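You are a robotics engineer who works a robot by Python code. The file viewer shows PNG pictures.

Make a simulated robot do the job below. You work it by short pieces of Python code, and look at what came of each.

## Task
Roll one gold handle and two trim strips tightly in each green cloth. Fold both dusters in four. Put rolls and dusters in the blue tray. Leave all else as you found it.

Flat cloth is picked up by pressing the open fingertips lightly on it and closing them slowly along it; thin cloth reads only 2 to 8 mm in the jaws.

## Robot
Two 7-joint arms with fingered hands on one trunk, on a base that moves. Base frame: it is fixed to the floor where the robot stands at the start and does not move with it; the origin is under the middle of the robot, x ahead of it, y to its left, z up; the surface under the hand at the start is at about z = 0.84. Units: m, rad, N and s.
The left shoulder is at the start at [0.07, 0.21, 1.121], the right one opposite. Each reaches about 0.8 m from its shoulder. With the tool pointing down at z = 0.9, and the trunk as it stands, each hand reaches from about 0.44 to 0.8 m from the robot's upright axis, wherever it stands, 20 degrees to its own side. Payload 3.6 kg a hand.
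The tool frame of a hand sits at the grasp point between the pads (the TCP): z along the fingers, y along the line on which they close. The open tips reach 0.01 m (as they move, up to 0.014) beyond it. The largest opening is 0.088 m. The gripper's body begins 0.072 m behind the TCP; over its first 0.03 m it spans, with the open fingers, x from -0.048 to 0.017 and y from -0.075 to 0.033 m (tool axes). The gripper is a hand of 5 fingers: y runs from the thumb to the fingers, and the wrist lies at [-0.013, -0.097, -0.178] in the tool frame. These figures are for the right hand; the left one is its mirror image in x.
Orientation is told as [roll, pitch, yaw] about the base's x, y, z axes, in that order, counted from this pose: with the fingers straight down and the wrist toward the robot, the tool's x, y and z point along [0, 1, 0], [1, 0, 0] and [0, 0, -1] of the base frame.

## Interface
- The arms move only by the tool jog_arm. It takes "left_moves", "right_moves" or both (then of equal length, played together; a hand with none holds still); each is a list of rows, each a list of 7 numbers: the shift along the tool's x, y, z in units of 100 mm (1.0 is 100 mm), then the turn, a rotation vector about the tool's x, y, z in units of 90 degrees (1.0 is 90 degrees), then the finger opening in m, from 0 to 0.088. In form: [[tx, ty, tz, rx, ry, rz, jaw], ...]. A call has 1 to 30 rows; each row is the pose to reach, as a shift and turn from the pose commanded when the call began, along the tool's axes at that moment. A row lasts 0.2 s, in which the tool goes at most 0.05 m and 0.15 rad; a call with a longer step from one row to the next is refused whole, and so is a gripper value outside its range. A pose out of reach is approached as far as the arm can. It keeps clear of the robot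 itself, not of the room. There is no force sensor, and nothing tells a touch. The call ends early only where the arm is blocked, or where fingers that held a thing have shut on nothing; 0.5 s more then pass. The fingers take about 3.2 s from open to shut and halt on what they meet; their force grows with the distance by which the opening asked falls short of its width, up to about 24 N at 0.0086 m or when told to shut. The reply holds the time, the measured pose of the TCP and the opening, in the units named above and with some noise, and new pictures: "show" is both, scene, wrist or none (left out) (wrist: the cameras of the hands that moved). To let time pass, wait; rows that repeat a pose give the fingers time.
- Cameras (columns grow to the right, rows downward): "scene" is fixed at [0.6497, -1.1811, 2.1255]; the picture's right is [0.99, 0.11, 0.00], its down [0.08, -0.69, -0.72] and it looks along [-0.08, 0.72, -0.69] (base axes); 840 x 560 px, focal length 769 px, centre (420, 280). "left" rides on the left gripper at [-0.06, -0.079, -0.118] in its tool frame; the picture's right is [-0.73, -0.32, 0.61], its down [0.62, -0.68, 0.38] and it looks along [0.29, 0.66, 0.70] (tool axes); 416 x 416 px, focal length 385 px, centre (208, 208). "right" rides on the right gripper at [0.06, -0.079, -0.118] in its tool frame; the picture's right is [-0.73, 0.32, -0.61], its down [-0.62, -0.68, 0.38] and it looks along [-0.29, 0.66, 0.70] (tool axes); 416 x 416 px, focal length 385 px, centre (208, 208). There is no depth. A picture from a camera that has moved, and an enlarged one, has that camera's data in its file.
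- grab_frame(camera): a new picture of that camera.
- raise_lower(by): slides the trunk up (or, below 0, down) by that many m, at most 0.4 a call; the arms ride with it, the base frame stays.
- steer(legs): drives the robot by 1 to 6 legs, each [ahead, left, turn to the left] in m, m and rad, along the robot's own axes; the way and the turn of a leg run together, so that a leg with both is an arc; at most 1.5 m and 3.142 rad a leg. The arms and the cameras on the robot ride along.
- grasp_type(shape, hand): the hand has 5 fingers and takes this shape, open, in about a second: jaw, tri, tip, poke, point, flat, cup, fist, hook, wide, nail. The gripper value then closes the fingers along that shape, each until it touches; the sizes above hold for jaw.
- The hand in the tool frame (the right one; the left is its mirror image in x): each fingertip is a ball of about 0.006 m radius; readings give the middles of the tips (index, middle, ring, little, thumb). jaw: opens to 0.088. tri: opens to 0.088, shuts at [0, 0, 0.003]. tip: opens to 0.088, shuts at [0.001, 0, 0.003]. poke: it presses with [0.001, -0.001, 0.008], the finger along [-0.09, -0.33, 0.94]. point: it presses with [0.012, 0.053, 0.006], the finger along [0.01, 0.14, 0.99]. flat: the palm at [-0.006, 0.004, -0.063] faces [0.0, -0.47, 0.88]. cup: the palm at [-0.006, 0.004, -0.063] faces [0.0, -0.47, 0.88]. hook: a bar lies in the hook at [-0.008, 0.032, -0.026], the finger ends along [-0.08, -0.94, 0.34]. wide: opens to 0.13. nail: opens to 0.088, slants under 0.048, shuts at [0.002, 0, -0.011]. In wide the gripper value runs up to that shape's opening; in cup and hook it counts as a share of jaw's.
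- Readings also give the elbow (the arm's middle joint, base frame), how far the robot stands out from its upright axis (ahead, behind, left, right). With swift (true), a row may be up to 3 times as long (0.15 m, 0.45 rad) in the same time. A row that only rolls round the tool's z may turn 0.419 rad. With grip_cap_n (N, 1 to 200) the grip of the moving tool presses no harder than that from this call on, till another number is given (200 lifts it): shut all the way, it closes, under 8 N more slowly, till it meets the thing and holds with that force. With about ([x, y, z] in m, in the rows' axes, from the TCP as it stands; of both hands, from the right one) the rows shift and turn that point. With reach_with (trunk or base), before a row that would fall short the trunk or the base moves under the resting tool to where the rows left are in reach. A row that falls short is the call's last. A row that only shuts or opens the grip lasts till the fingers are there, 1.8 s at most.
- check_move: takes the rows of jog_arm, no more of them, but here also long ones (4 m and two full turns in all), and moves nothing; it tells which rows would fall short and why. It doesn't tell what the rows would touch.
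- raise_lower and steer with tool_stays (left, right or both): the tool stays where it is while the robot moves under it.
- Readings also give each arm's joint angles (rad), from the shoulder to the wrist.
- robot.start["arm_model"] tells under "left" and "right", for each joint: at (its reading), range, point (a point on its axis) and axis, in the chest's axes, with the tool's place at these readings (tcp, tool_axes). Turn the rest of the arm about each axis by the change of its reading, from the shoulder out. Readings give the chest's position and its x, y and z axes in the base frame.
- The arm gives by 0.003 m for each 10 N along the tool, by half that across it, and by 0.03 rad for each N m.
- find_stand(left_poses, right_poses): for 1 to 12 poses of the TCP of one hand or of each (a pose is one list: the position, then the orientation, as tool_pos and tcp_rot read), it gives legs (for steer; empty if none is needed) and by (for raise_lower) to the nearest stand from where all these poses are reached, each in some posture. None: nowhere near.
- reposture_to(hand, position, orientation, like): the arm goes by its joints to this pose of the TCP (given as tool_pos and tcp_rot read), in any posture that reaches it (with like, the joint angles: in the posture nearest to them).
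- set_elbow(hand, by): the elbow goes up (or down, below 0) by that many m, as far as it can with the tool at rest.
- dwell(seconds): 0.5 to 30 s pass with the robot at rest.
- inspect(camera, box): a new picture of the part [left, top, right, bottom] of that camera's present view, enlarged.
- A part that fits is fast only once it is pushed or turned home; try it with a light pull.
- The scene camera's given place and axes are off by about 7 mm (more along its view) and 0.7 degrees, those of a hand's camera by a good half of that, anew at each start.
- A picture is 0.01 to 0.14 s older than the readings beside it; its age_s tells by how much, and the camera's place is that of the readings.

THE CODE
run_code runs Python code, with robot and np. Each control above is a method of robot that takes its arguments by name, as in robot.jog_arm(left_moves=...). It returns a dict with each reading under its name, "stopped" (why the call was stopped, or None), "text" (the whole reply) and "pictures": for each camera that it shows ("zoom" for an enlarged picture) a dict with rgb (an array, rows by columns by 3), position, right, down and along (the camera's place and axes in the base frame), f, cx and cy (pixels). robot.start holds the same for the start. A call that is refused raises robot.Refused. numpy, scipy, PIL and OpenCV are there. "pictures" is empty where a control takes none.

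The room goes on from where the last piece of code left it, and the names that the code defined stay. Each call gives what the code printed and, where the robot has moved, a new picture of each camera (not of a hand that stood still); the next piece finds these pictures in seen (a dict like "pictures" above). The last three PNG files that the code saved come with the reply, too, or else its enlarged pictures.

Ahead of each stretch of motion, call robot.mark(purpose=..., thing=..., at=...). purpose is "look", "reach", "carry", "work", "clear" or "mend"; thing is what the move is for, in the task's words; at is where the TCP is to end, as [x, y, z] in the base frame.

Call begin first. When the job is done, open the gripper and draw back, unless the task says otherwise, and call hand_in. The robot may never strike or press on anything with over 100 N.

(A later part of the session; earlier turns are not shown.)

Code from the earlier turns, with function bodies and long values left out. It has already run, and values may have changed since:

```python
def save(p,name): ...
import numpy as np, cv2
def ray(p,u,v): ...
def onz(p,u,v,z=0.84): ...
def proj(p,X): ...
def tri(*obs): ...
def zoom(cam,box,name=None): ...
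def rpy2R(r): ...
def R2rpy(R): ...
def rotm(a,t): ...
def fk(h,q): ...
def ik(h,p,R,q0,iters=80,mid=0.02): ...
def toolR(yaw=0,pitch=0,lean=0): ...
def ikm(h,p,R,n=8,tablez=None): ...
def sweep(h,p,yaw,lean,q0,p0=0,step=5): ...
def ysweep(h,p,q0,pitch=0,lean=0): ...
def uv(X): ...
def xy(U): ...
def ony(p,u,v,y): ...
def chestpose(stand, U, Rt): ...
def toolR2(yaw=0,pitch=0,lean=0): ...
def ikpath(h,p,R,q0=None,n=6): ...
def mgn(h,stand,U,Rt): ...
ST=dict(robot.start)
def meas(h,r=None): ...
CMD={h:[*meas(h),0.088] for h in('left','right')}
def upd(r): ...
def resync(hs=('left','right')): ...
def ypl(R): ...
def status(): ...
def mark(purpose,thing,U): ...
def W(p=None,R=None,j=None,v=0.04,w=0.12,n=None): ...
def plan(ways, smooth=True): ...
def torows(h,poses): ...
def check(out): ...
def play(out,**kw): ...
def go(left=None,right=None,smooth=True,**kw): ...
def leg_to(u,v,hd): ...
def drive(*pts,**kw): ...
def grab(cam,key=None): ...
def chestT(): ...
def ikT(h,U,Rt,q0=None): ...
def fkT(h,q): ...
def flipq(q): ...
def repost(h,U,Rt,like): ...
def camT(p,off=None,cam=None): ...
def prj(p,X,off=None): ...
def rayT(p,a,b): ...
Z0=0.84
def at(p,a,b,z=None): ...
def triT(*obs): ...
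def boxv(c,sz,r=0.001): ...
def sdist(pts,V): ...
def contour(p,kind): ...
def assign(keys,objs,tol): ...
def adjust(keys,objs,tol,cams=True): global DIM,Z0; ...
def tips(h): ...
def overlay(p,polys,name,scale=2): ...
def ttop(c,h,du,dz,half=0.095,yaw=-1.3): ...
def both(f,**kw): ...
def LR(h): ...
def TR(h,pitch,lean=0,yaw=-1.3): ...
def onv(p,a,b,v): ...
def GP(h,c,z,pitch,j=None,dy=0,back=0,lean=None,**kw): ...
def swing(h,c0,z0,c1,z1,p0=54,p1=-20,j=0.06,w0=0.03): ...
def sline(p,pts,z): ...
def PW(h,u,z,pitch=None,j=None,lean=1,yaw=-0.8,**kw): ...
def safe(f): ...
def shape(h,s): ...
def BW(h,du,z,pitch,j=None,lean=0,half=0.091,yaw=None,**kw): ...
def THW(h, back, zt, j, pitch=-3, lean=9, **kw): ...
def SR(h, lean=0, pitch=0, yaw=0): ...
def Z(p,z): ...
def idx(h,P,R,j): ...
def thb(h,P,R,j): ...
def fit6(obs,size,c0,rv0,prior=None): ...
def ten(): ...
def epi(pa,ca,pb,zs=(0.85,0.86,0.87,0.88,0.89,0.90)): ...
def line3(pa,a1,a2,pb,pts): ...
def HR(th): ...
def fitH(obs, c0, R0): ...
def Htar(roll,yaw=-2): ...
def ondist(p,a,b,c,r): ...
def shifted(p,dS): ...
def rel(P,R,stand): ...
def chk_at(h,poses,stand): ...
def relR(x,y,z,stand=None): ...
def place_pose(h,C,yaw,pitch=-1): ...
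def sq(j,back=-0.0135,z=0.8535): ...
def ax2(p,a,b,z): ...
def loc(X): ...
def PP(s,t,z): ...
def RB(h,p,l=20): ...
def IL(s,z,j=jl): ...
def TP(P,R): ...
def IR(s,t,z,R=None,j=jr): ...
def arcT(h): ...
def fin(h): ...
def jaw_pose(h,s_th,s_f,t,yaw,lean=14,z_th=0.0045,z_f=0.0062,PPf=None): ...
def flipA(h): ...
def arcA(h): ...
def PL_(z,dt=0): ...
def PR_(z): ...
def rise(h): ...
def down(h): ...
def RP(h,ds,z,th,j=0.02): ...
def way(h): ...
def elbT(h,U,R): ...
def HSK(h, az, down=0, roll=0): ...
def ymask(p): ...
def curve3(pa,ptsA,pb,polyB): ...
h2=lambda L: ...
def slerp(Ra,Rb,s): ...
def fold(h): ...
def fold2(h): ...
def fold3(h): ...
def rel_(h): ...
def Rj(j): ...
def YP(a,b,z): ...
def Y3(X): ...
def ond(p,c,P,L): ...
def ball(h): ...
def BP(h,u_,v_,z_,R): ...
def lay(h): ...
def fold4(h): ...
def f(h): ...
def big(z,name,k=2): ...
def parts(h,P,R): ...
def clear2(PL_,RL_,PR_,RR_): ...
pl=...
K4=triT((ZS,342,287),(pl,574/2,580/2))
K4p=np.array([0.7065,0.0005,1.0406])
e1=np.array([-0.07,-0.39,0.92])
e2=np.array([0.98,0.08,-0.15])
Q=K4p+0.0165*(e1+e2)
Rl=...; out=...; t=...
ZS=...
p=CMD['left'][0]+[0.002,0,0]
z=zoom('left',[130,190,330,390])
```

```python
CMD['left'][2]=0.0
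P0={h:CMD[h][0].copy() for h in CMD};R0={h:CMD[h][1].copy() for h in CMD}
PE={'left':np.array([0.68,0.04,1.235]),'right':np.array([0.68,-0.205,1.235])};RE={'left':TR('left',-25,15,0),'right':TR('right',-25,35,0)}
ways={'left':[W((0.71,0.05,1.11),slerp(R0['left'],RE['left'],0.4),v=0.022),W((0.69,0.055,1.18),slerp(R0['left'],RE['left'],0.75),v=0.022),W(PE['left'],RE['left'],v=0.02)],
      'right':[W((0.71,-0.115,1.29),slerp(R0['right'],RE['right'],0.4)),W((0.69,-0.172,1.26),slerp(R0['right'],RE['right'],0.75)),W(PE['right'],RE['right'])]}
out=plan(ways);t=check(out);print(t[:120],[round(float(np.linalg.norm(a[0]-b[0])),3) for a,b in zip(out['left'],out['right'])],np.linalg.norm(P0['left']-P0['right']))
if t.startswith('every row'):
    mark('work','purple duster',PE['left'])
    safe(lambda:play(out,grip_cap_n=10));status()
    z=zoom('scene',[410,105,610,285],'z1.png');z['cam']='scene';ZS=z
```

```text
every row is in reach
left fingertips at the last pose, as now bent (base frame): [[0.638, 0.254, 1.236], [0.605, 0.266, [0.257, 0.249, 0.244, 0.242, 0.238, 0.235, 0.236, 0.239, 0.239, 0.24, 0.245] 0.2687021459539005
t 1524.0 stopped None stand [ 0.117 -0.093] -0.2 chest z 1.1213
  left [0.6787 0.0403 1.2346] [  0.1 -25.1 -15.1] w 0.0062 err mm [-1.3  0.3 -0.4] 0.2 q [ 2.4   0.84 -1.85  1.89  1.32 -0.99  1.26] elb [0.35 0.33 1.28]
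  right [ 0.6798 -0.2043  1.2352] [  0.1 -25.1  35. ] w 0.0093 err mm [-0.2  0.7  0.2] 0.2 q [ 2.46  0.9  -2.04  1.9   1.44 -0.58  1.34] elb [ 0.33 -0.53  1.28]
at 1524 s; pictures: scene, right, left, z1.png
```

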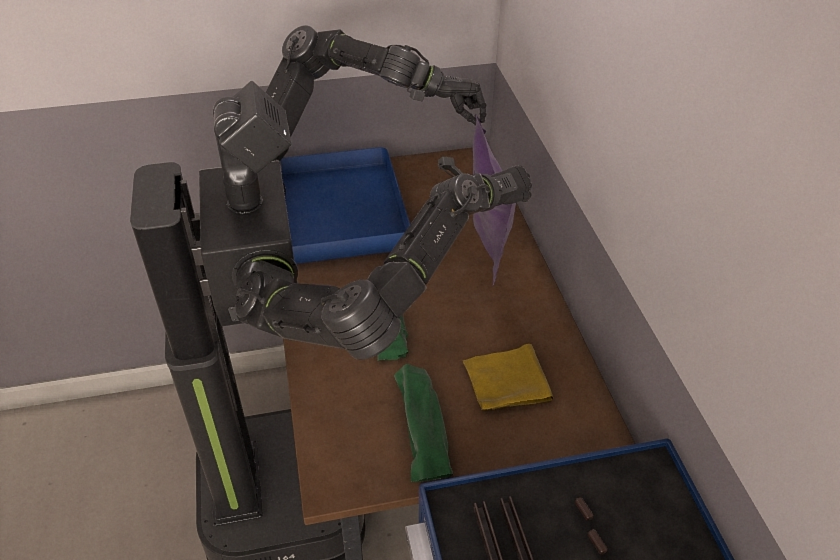

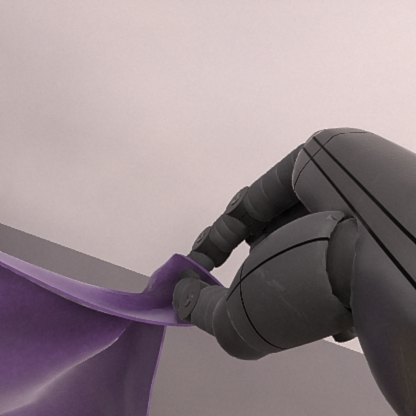

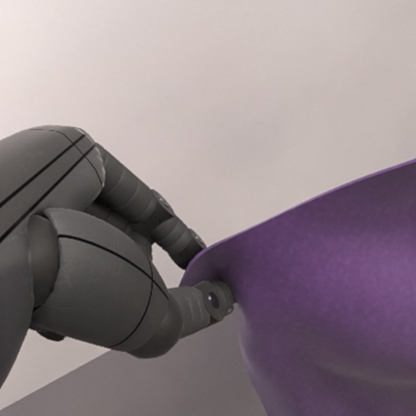

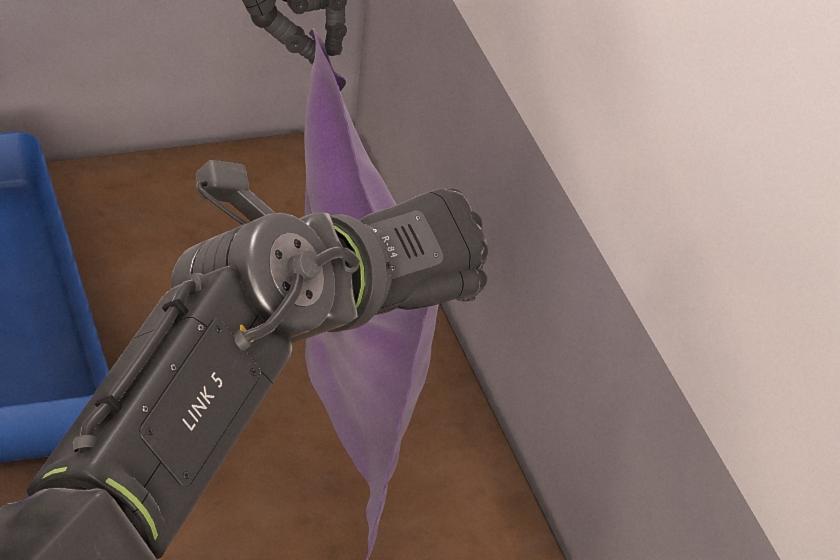

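```python
z=zoom('right',[100,220,260,380]);z['cam']='right';big(z,'z1.png');ZR=z
z=zoom('scene',[440,200,560,300],'z2.png');z['cam']='scene';ZS2=z
z=zoom('left',[150,200,310,360]);z['cam']='left';big(z,'z3.png');ZL=z
```

```text
at 1526 s; pictures: z1.png, z2.png, z3.png
```

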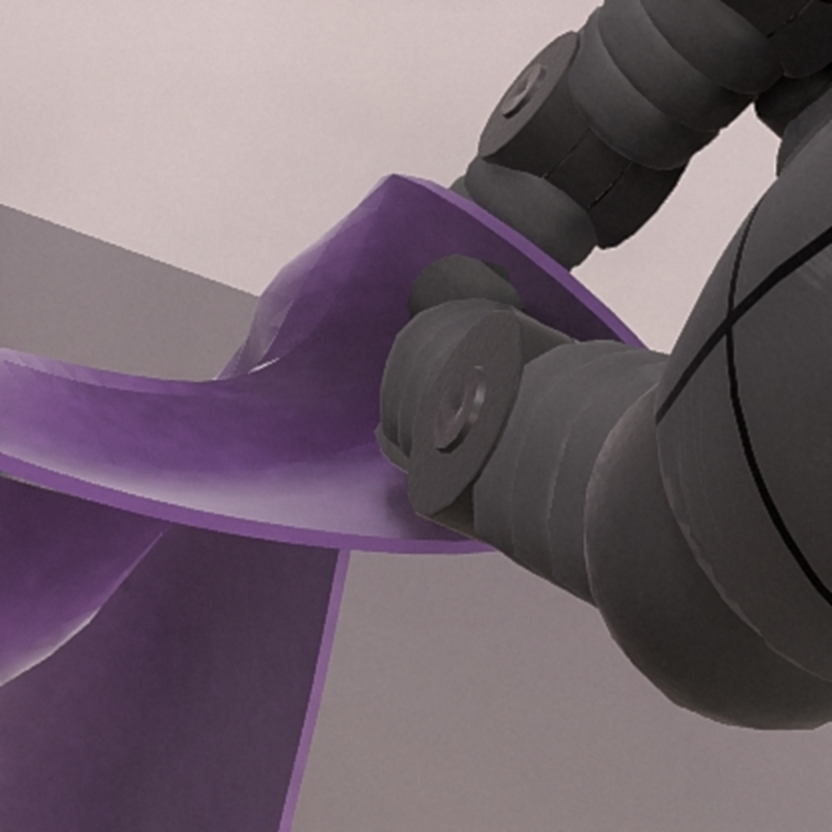

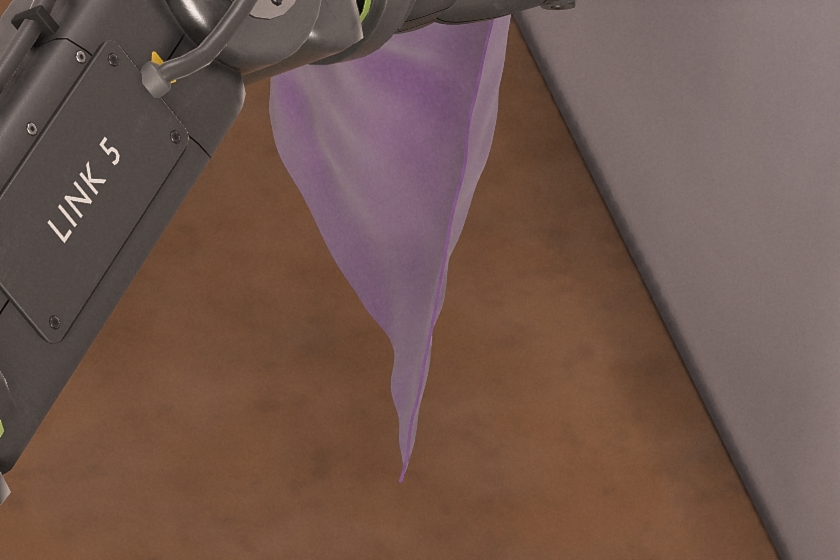

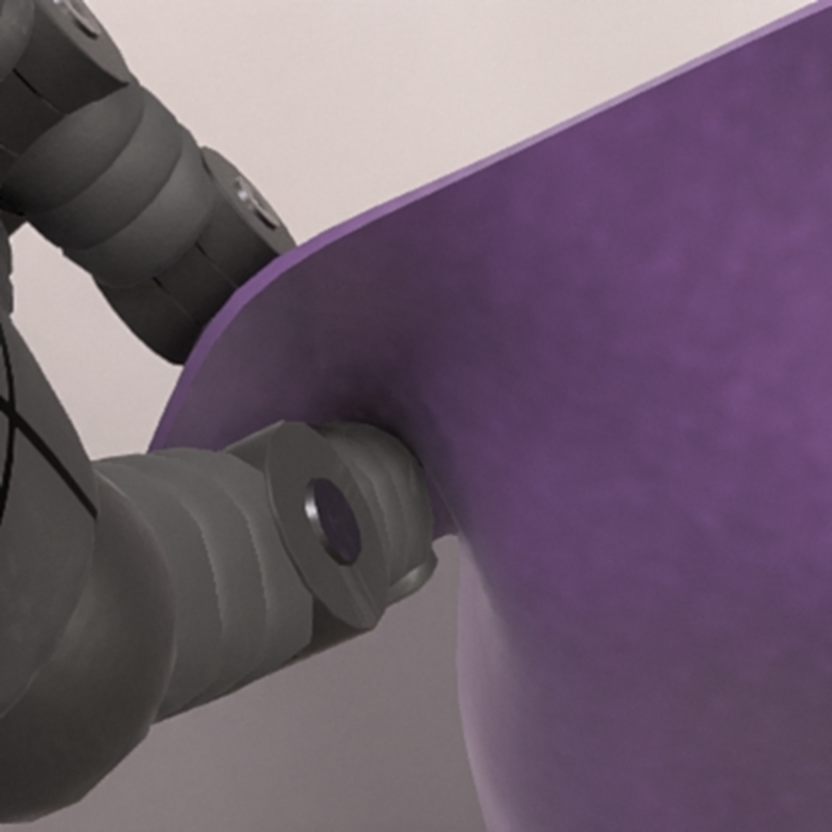

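```python
for v_ in (-0.20,-0.215,-0.23): print('K2',onv(ZS2,401,483,v_).round(4))
for v_ in (0.04,0.055): print('K3',onv(ZS2,271,100,v_).round(4),onv(ZS,306,350,v_).round(4))
z=zoom('scene',[455,190,515,250],'z1.png');z['cam']='scene';ZS3=z
```

```text
K2 [ 0.6684 -0.2     0.9695]
K2 [ 0.6627 -0.215   0.985 ]
K2 [ 0.6571 -0.23    1.0006]
K3 [0.6825 0.04   0.9666] [0.6824 0.04   0.9677]
K3 [0.6874 0.055  0.9538] [0.6872 0.055  0.9549]
at 1526 s; pictures: z1.png
```

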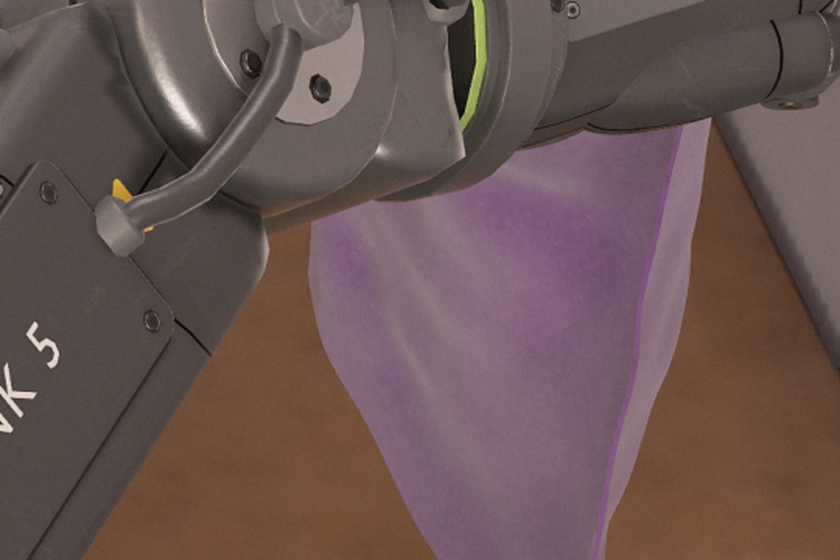

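```python
VY={'left':0.043,'right':-0.209}
def lay(h):
    pts=[(0.625,0.345),(0.588,0.305),(0.61,0.275),(0.665,0.228),(0.725,0.178),(0.765,0.135)]
    pt=[-25,-24,-22,-18,-13,-10] if h=='left' else [-24,-22,-18,-12,-6,-3]
    ws=[]
    for k,((u_,h_),p_) in enumerate(zip(pts,pt)):
        R=TR(h,p_,15 if h=='left' else 38,0)
        du,dh=(0,0) if h=='left' else (-0.002*k,-0.018 if k else -0.012)
        ws.append(W(BP(h,u_+du,VY[h],Z0+h_+dh,R),R,v=0.018))
    return ws
out=plan({h:lay(h) for h in VY});t=check(out);print(t[:120],len(out['left']))
if t.startswith('every row'):
    mark('work','purple duster',out['left'][-1][0])
    safe(lambda:play(out,grip_cap_n=10));status()
    z=zoom('scene',[410,200,590,360],'z1.png');z['cam']='scene';ZS=z
```

```text
every row is in reach
left fingertips at the last pose, as now bent (base frame): [[0.717, 0.285, 0.975], [0.695, 0.299, 26
t 1531.4 stopped None stand [ 0.117 -0.093] -0.2 chest z 1.1223
  left [0.7647 0.0438 0.9757] [ -0.3 -10.  -14.9] w 0.0059 err mm [ 0.1  0.3 -0.1] 0.3 q [ 1.93  0.7  -2.06  1.66  1.1  -0.66  1.35] elb [0.43 0.3  1.2 ]
  right [ 0.7549 -0.2099  0.9569] [ 0.1 -2.9 38. ] w 0.0093 err mm [-0.   0.3 -0.6] 0.1 q [ 1.84  0.76 -2.09  1.58  1.57 -0.32  1.11] elb [ 0.42 -0.5   1.17]
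at 1531 s; pictures: scene, right, left, z1.png
```

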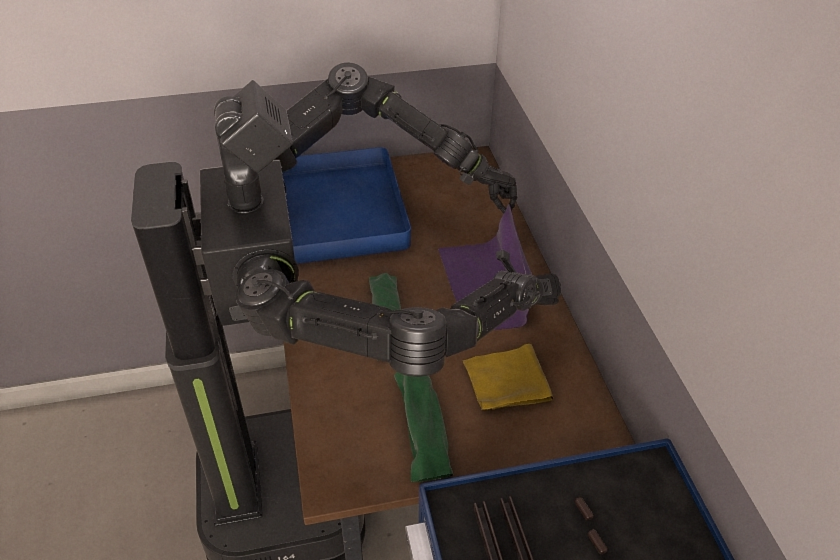

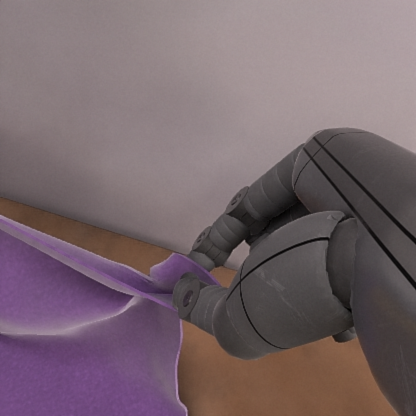

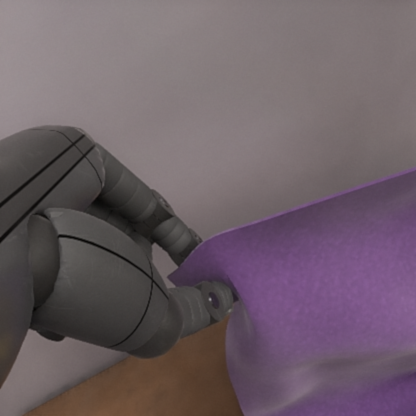

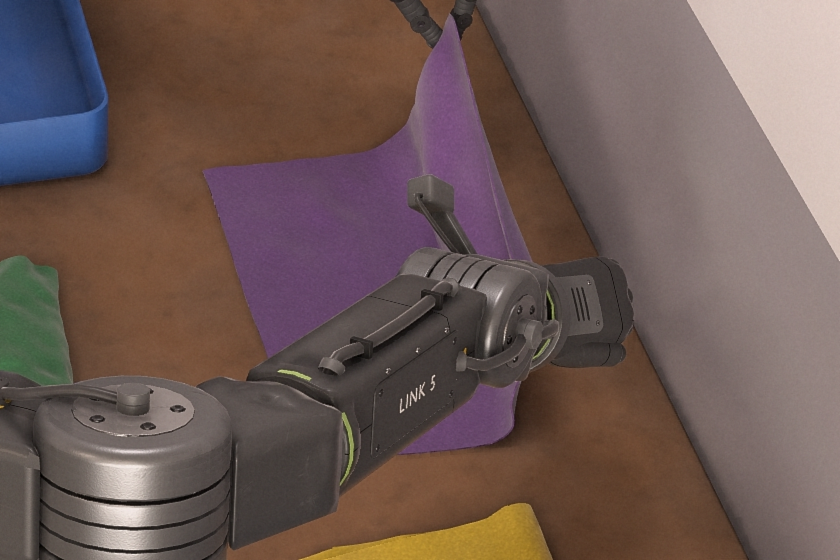

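```python
A=at(ZS,203,170,0.841);B=at(ZS,265,350,0.841);print(A.round(4),B.round(4))
for c in ((280,163),(350,154),(402,452),(450,450),(495,443)): print(c,at(ZS,*c,0.841).round(4))
ev=(B-A)/np.linalg.norm(B-A);print('edge dir',ev.round(3),'right corner',(A+0.30*ev).round(4))
z=zoom('left',[150,200,310,360]);z['cam']='left';big(z,'z2.png');ZL=z
z=zoom('right',[100,220,260,380]);z['cam']='right';big(z,'z3.png');ZR=z
```

```text
[0.6091 0.0874 0.841 ] [ 0.6072 -0.0999  0.841 ]
(280, 163) [0.6657 0.0828 0.841 ]
(350, 154) [0.7182 0.0815 0.841 ]
(402, 452) [ 0.671  -0.2095  0.841 ]
(450, 450) [ 0.7022 -0.2146  0.841 ]
(495, 443) [ 0.7328 -0.215   0.841 ]
edge dir [-0.011 -1.     0.   ] right corner [ 0.606  -0.2126  0.841 ]
at 1532 s; pictures: z2.png, z3.png
```

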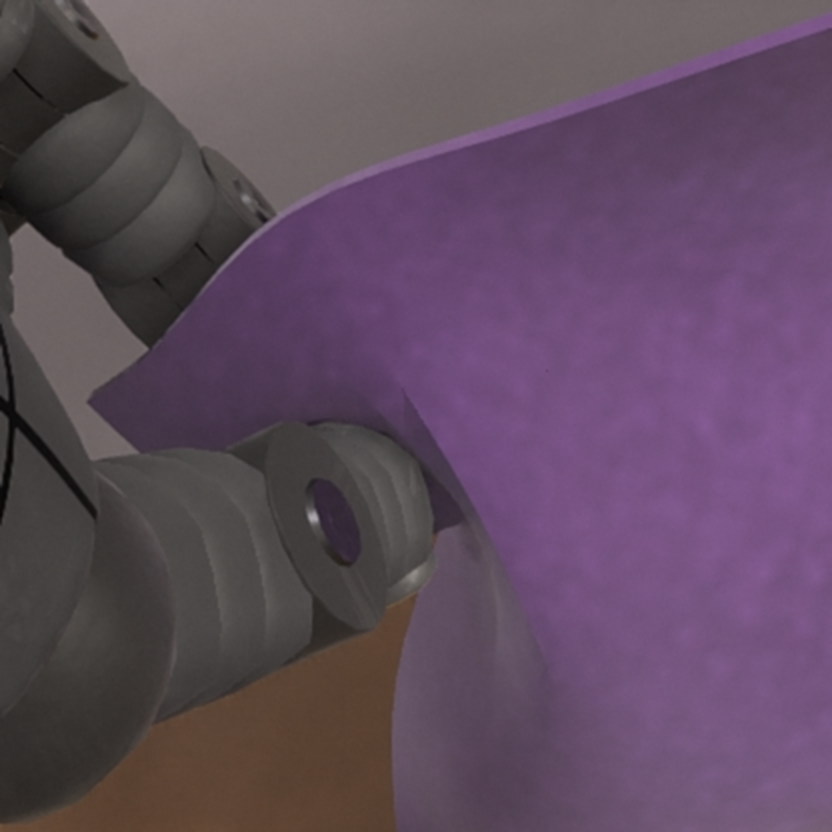

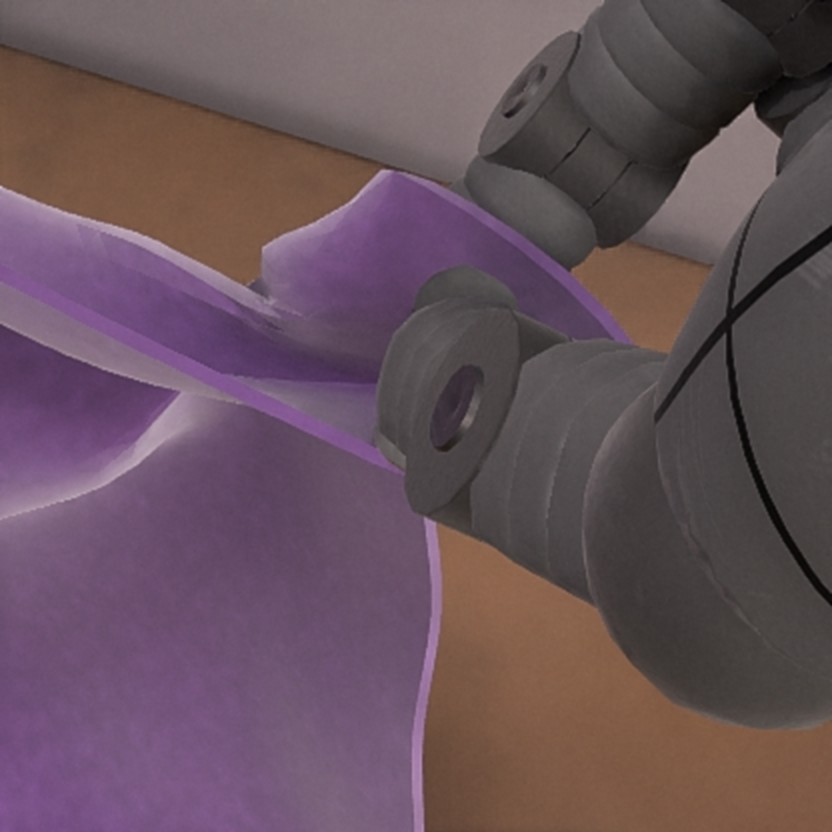

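```python
u0=0.608;VE={'left':0.066,'right':-0.191}
def fb(h):
    if h=='left': pts=[(0.145,0.127),(0.105,0.104),(0.068,0.072),(0.044,0.047),(0.032,0.028)];pt=[-11,-16,-22,-26,-28];ln=[15,18,20,22,22]
    else: pts=[(0.138,0.110),(0.102,0.092),(0.068,0.066),(0.046,0.044),(0.036,0.028)];pt=[-2,0,2,4,5];ln=[38,40,42,44,45]
    ws=[]
    for k,((du,h_),p_,l_) in enumerate(zip(pts,pt,ln)):
        R=TR(h,p_,l_,0);s=min(1,(k+1)/3);ws.append(W(BP(h,u0+du,VY[h]*(1-s)+VE[h]*s,Z0+h_,R),R,v=0.013))
    return ws
out=plan({h:fb(h) for h in VY});t=check(out);print(t[:400],len(out['left']))
if t.startswith('every row'):
    mark('work','purple duster',out['left'][-1][0])
    safe(lambda:play(out,grip_cap_n=10));status()
    z=zoom('scene',[410,200,590,360],'z1.png');z['cam']='scene';ZS=z
    pl=grab('left');pr=grab('right')
```

```text
every row is in reach
left fingertips at the last pose, as now bent (base frame): [[0.591, 0.266, 0.87], [0.556, 0.283, 0.905], [0.549, 0.297, 0.905], [0.545, 0.307, 0.904], [0.58, 0.264, 0.865]]
right fingertips at the last pose, as now bent (base frame): [[0.674, 0.026, 0.869], [0.685, -0.015, 0.898], [0.687, -0.029, 0.893], [0.689, -0.039, 0.889], [0.668, 0.021, 0.869]] 15
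t 1535.5 stopped None stand [ 0.117 -0.093] -0.2 chest z 1.1219
  left [0.6383 0.0666 0.868 ] [  0.2 -27.9 -22.3] w 0.0059 err mm [-0.8 -0.1 -0.5] 0.3 q [ 1.37  1.11 -1.92  2.18 -0.22 -0.78  2.09] elb [0.35 0.38 1.08]
  right [ 0.643  -0.1917  0.8683] [ 0.   5.3 45.1] w 0.0093 err mm [-1.1  0.7 -0. ] 0.3 q [ 1.56  0.96 -1.97  1.93  0.89 -0.33  1.73] elb [ 0.39 -0.54  1.11]
at 1535 s; pictures: scene, right, left, z1.png
```

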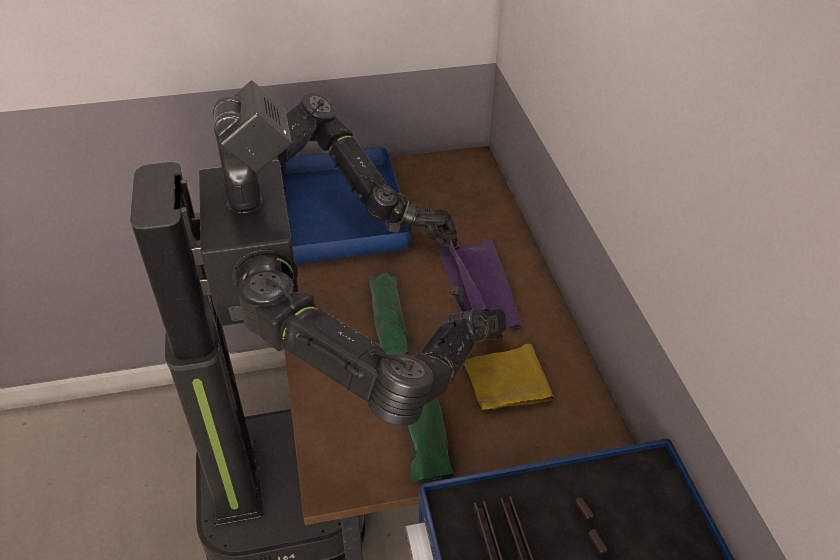

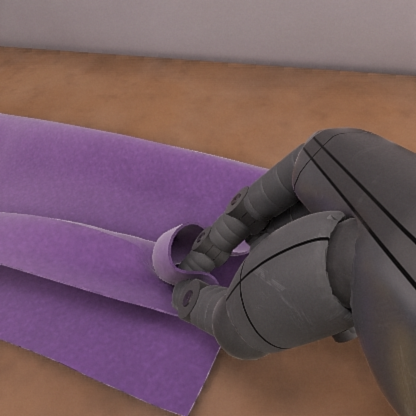

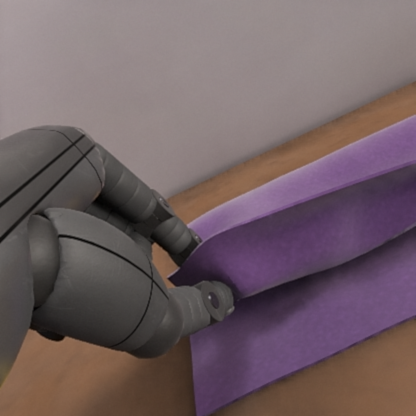

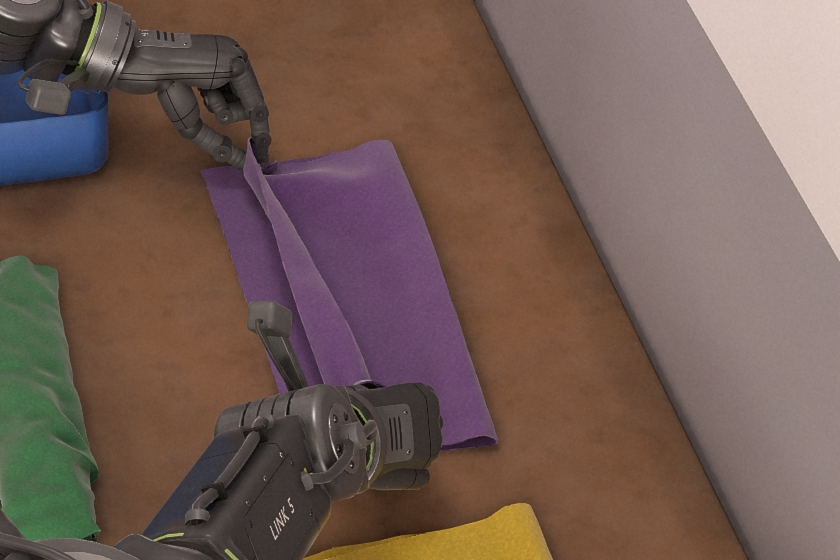

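```python
for nm,c,zz in (('free L',(202,170),0.841),('fold L',(392,141),0.848),('fold mid',(440,270),0.848),('fold R',(497,440),0.846)): print(nm,at(ZS,*c,zz).round(4))
print('free R',at(pr,187,415,0.841).round(4),at(pr,220,345,0.841).round(4),'free L',at(pl,197,415,0.841).round(4))
z=zoom('right',[110,190,290,370]);z['cam']='right';big(z,'z3.png');ZR=z
z=zoom('scene',[465,280,535,340],'z2.png');z['cam']='scene'
```

```text
free L [0.6084 0.0876 0.841 ]
fold L [0.7496 0.0812 0.848 ]
fold mid [ 0.7434 -0.0571  0.848 ]
fold R [ 0.733 -0.217  0.846]
free R [ 0.6023 -0.1989  0.841 ] [ 0.6312 -0.2029  0.841 ] free L [0.6085 0.0876 0.841 ]
at 1535 s; pictures: z3.png, z2.png
```

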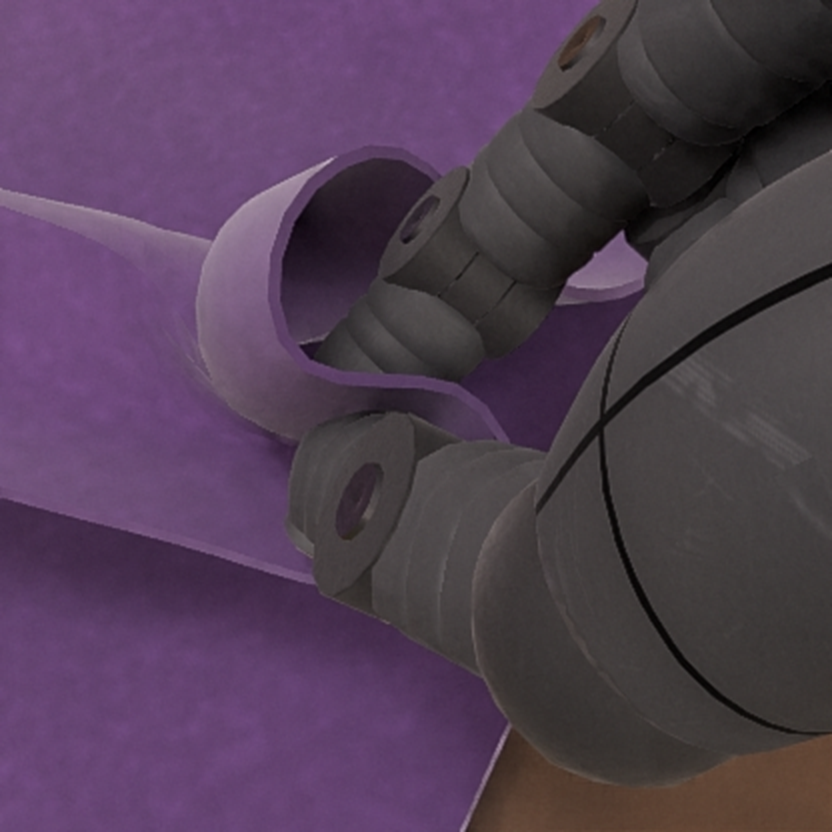

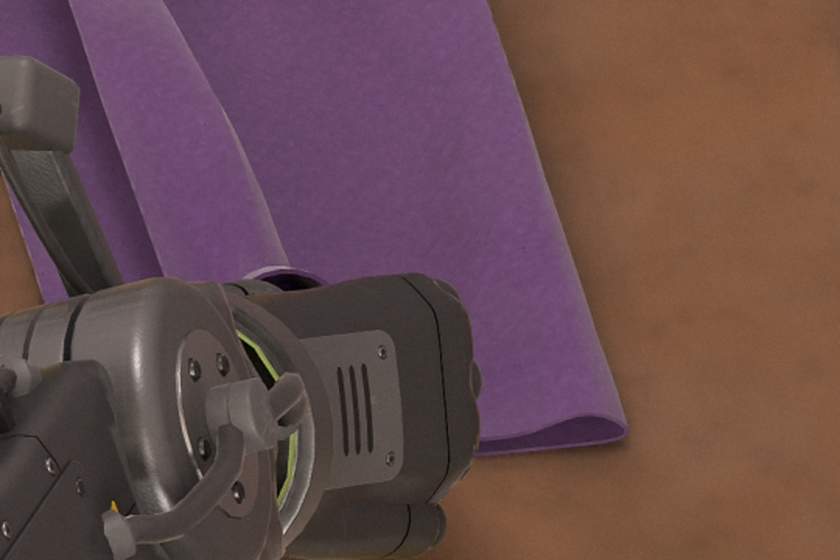

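```python
pts=[(0.062,0.055,5,-0.188),(0.102,0.084,8,-0.178),(0.080,0.061,15,-0.186),(0.062,0.042,22,-0.190),(0.053,0.030,26,-0.192)]
ws=[]
for du,h_,p_,v_ in pts:
    R=TR('right',p_,48,0);ws.append(W(BP('right',u0+du,v_,Z0+h_,R),R,v=0.014))
out=plan({'right':ws});t=check(out);print(t[:400],len(out['right']),elbT('right',ws[-1]['p'],ws[-1]['R']))
P,R=ws[-1]['p'],ws[-1]['R'];print('low pts',[round(float((P+R@np.array(c))[2]),3) for c in ((-0.048,0.033,-0.072),(-0.048,0.033,-0.04),(0,0.035,-0.03),(-0.048,0.033,-0.1))])
if t.startswith('every row'):
    mark('work','purple duster',out['right'][-1][0])
    safe(lambda:play(out,grip_cap_n=10));status()
    z=zoom('scene',[410,200,590,360],'z1.png');z['cam']='scene';ZS=z
    pl=grab('left');pr=grab('right')
```

```text
every row is in reach
right fingertips at the last pose, as now bent (base frame): [[0.692, 0.031, 0.87], [0.711, -0.009, 0.896], [0.711, -0.023, 0.891], [0.711, -0.033, 0.887], [0.685, 0.026, 0.872]] 14 (array([ 0.401, -0.518,  1.066]), np.float64(0.0), np.float64(0.7))
low pts [0.867, 0.848, 0.873, 0.884]
t 1538.7 stopped None stand [ 0.117 -0.093] -0.2 chest z 1.1209
  left [0.6386 0.0667 0.8679] [  0.2 -27.9 -22.3] w 0.0059 err mm [-0.6 -0.  -0.6] 0.3 q [ 1.38  1.11 -1.92  2.18 -0.22 -0.78  2.09] elb [0.34 0.38 1.08]
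  right [ 0.6608 -0.1926  0.8705] [-0.2 26.1 47.8] w 0.0093 err mm [-0.8  0.8  0.4] 0.3 q [ 1.63  0.83 -1.99  1.67  1.94 -0.51  1.03] elb [ 0.41 -0.51  1.12]
at 1539 s; pictures: scene, right, z1.png
```

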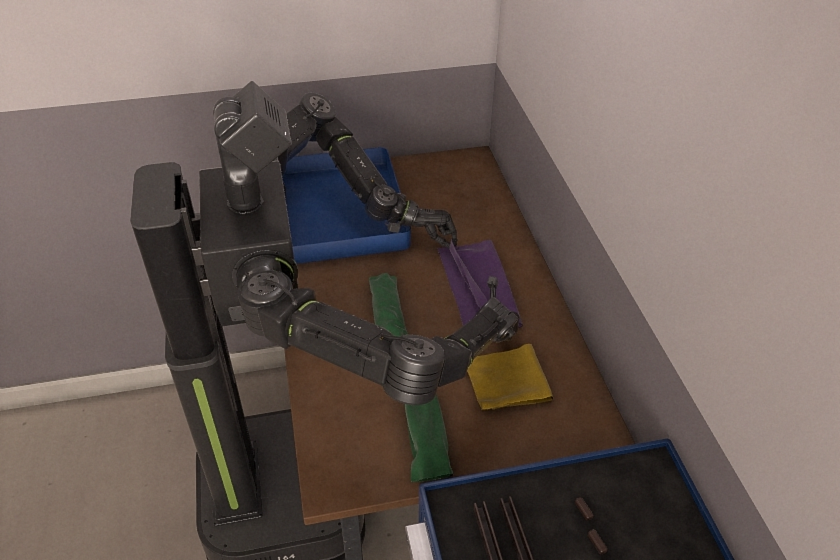

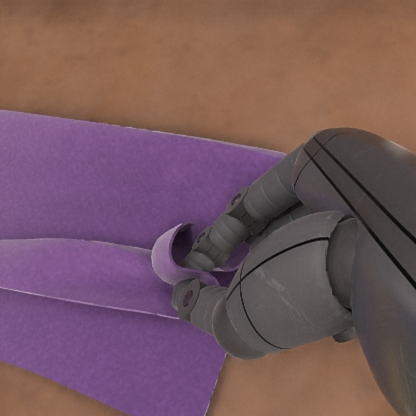

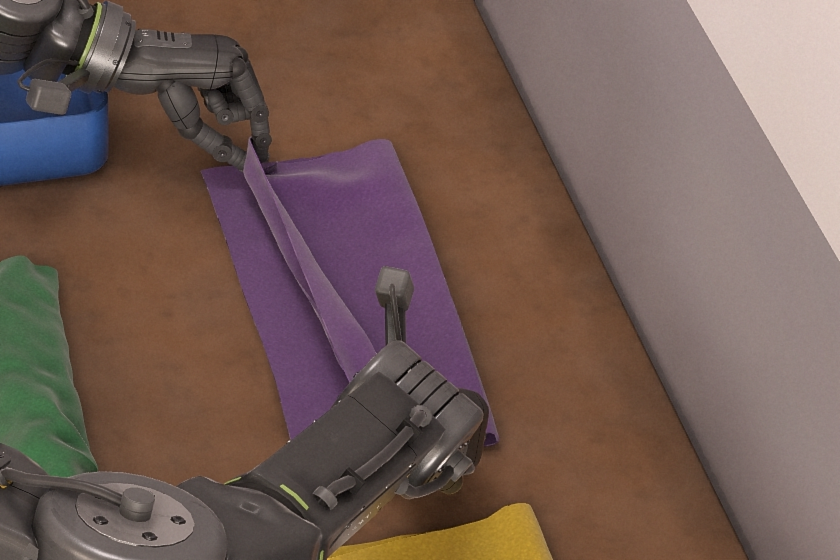

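```python
print('fold R',at(ZS,497,440,0.846).round(4))
Rr=TR('right',22,48,0);Pr=BP('right',u0+0.030,-0.196,Z0+0.030,Rr)
mark('work','purple duster',Pr)
safe(lambda:go(right=[W(Pr,Rr,v=0.008)],grip_cap_n=10))
P0={h:CMD[h][0].copy() for h in CMD}
pL=P0['left'];pR=P0['right']
mark('clear','purple duster',pL+[-0.03,0.02,0.09])
ways={'left':[W(pL+[-0.002,0.002,-0.002],j=0.012,n=2),W(pL+[-0.008,0.004,-0.002],j=0.024,n=2),W(pL+[-0.034,0.014,0.012],j=0.026,n=3),W(pL+[-0.034,0.025,0.08],TR('left',-22,15,-10),0.03,n=3)],
      'right':[W(pR+[-0.002,-0.001,0],j=0.012,n=2),W(pR+[-0.010,-0.006,0.002],j=0.022,n=2),W(pR+[-0.030,-0.028,0.018],j=0.026,n=3),W(pR+[-0.034,-0.04,0.08],TR('right',10,38,10),0.03,n=3)]}
out=plan(ways);t=check(out);print(t[:100])
if t.startswith('every row'):
    safe(lambda:play(out,grip_cap_n=10));status()
    z=zoom('scene',[410,200,590,360],'z1.png');z['cam']='scene';ZS=z
    pl=grab('left');pr=grab('right')
```

```text
fold R [ 0.733 -0.217  0.846]
every row is in reach
left fingertips at the last pose, as now bent (base frame): [[0.551, 0.279, 0.
t 1542.2 stopped None stand [ 0.117 -0.093] -0.2 chest z 1.1213
  left [0.6047 0.0911 0.9485] [-10.  -21.8 -14.9] w 0.0301 err mm [-0.5 -0.6 -0. ] 0.2 q [ 1.8   1.3  -2.03  2.35  0.45 -0.67  1.51] elb [0.3  0.41 1.13]
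  right [ 0.6038 -0.2374  0.9501] [ 9.8 10.1 38. ] w 0.0288 err mm [-0.7  0.1 -0. ] 0.2 q [ 1.92  1.1  -2.06  2.01  1.76 -0.59  0.9 ] elb [ 0.34 -0.56  1.16]
at 1542 s; pictures: scene, right, left, z1.png
```

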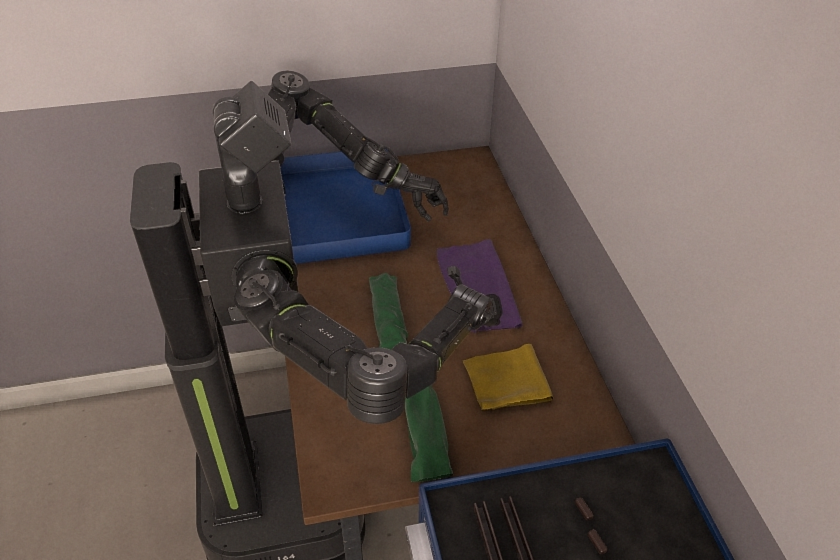

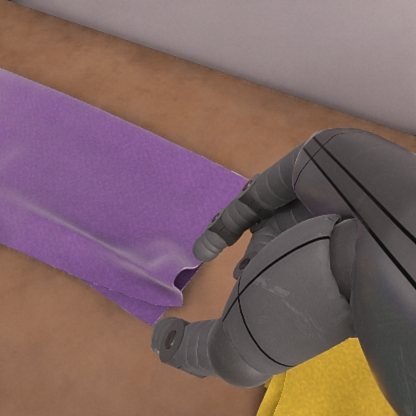

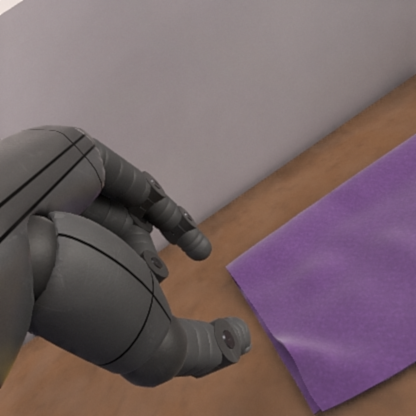

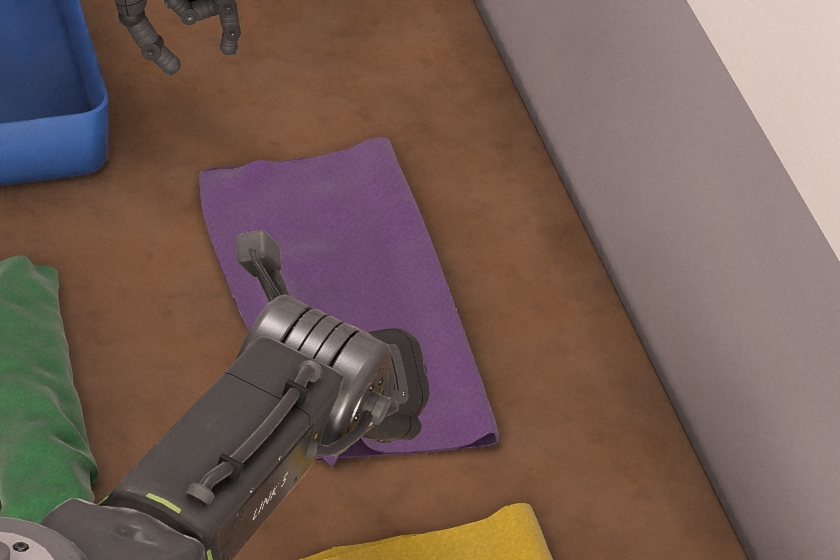

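```python
z=zoom('right',[70,200,230,360]);z['cam']='right';big(z,'z1.png');ZR=z
z=zoom('scene',[460,305,530,345],'z2.png');z['cam']='scene';ZS2=z
z=zoom('left',[216,230,402,416]);z['cam']='left';big(z,'z3.png');ZL=z
for nm,c,zz in (('free L',(200,171),0.844),('fold L',(388,138),0.848),('fold mid',(440,265),0.848),('fold R',(497,441),0.846),('edge',(235,300),0.843),('R edge',(410,452),0.841),('L edge',(320,155),0.843)): print(nm,at(ZS,*c,zz).round(4))
```

```text
free L [0.6059 0.0835 0.844 ]
fold L [0.7476 0.085  0.848 ]
fold mid [ 0.7449 -0.0523  0.848 ]
fold R [ 0.7327 -0.2179  0.846 ]
edge [ 0.5985 -0.0505  0.843 ]
R edge [ 0.6761 -0.2107  0.841 ]
L edge [0.6958 0.0829 0.843 ]
at 1542 s; pictures: z1.png, z2.png, z3.png
```

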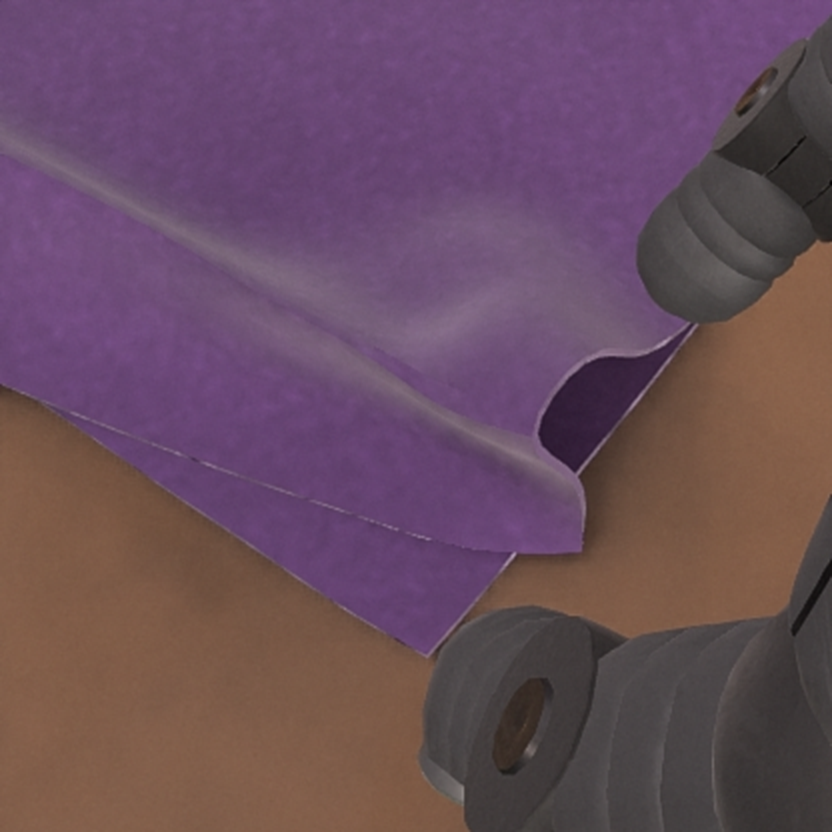

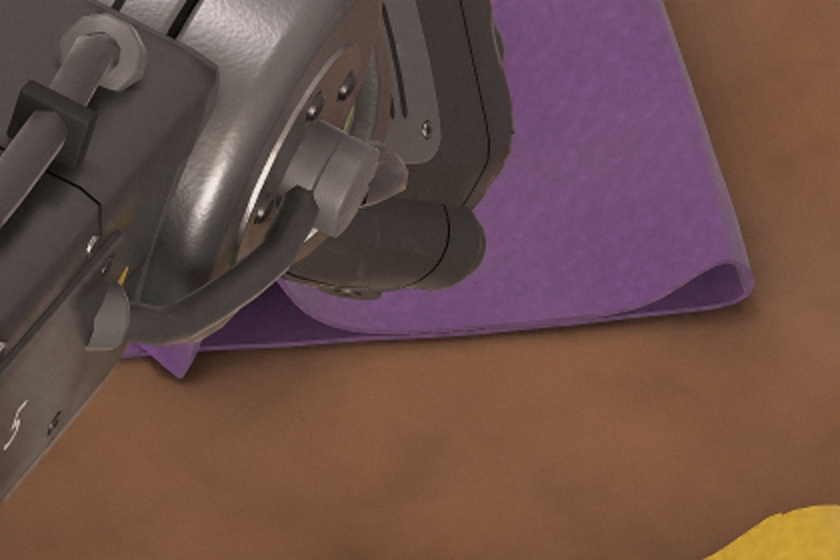

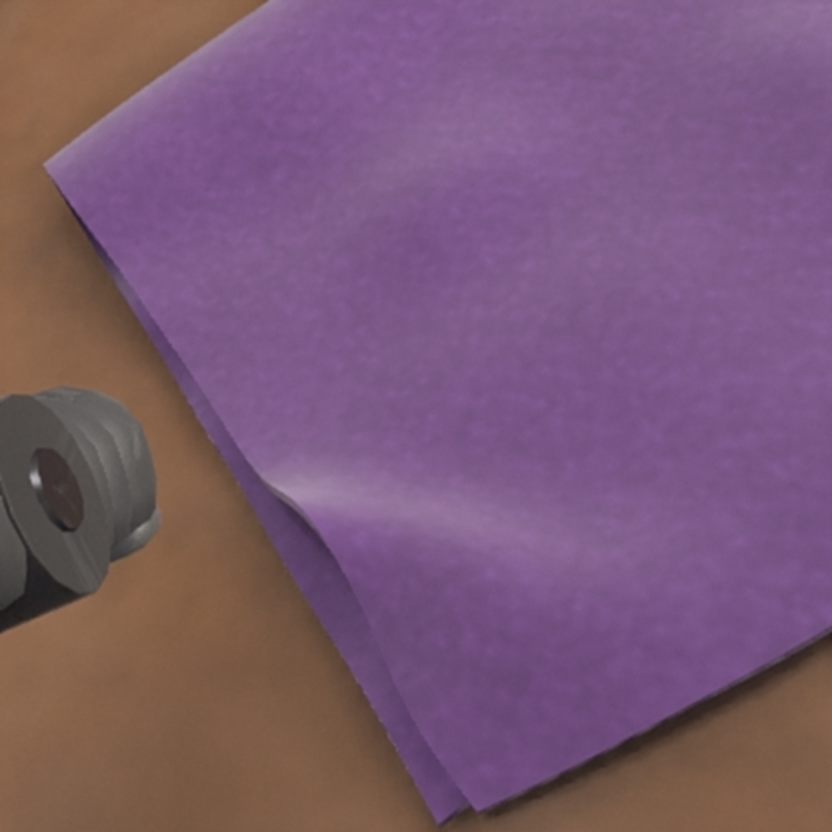

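```python
z=zoom('scene',[270,135,430,275],'z1.png');z['cam']='scene';ZT=z
print([k for k in ST.keys()])
for k in ST:
    if 'stand' in k or 'out' in k: print(k,ST[k])
print(robot.start['text'][:1500])
sp=robot.start['pictures']['scene'];sp['cam']='scene';save(sp,'z2.png')
```

```text
['stopped', 'text', 't', 'left_tool_pos', 'left_tcp_rot', 'left_grip_width', 'left_shape', 'left_fingertips', 'left_joint angles', 'left_elbow', 'right_tool_pos', 'right_tcp_rot', 'right_grip_width', 'right_shape', 'right_fingertips', 'right_joint angles', 'right_elbow', 'trunk travel left (down, up)', 'robot x, y, heading', 'stands out', 'chest position', 'chest axes', 'pictures', 'arm_model', "right joints allow a turn about the tool's z of", "left joints allow a turn about the tool's z of", 'stopped in row 4 (right hand)', 'stopped in row 5 (right hand)', 'stopped in row 3 (right hand)', 'stopped in row 4 (left hand)', 'right hand out of reach, approached as far as the arm can', 'stopped in row 5 (left hand)', 'stopped in row 6 (right hand)', 'stopped in row 7 (left hand)', 'stopped in row 9 (left hand)', 'stopped in row 2 (left hand)', 'stopped in row 14 (right hand)', 'stopped in row 19 (right hand)']
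stands out [0.54, 0.27, 0.57, 0.55]
right joints allow a turn about the tool's z of [1.92, -1.745]
left joints allow a turn about the tool's z of [0.524, -1.745]
right hand out of reach, approached as far as the arm can row 17 (row 17: joint 5, 6 at its end (1 is at the shoulder); short by 0.003 m and 0.07 rad)
t: 0.0
left_tool_pos: [0.5204, 0.2286, 0.9784]
left_tcp_rot: [0.0, 0.0, -0.002]
left_grip_width: 0.0877
left_shape: jaw
left_fingertips: [[-0.0051, 0.0493, 0.0025], [0.0086, 0.0496, 0.0027], [0.0229, 0.0507, -0.0003], [0.036, 0.0483, -0.0163], [-0.0002, -0.0499, 0.0013]]
left_joint angles: [1.876, 1.077, -1.81, 2.079, 1.141, -1.194, 1.103]
left_elbow: [0.235, 0.467, 1.166]
right_tool_pos: [0.5534, -0.1293, 1.0046]
right_tcp_rot: [-0.002, 0.002, 0.0]
right_grip_width: 0.0877
right_shape: jaw
right_fingertips: [[0.0047, 0.0488, 0.0019], [-0.0092, 0.05, 0.0033], [-0.0225, 0.0505, 0.0001], [-0.0359, 0.0482, -0.0161], [0.0002, -0.0498, 0.0004]]
right_joint angles: [1.984, 0.717, -1.883, 1.904, -1.909, 1.201, -1.862]
right_elbow: [0.302, -0.391, 1.213]
trunk travel left (down, up): [-0.657, 0.283]
robot x, y, heading: [-0.0013, -0.001, -0.002]
stands out: [0.62, 0.27, 0.54, 0.46]
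chest position: [0.0032, 0.0005, 1.1208]
chest axes: [[1.0, 0.0, -0.0029], [0.0, 1.0, -0.0004], [0.0029, 0.0004, 1.0]]
at 1542 s; pictures: z1.png, z2.png
```

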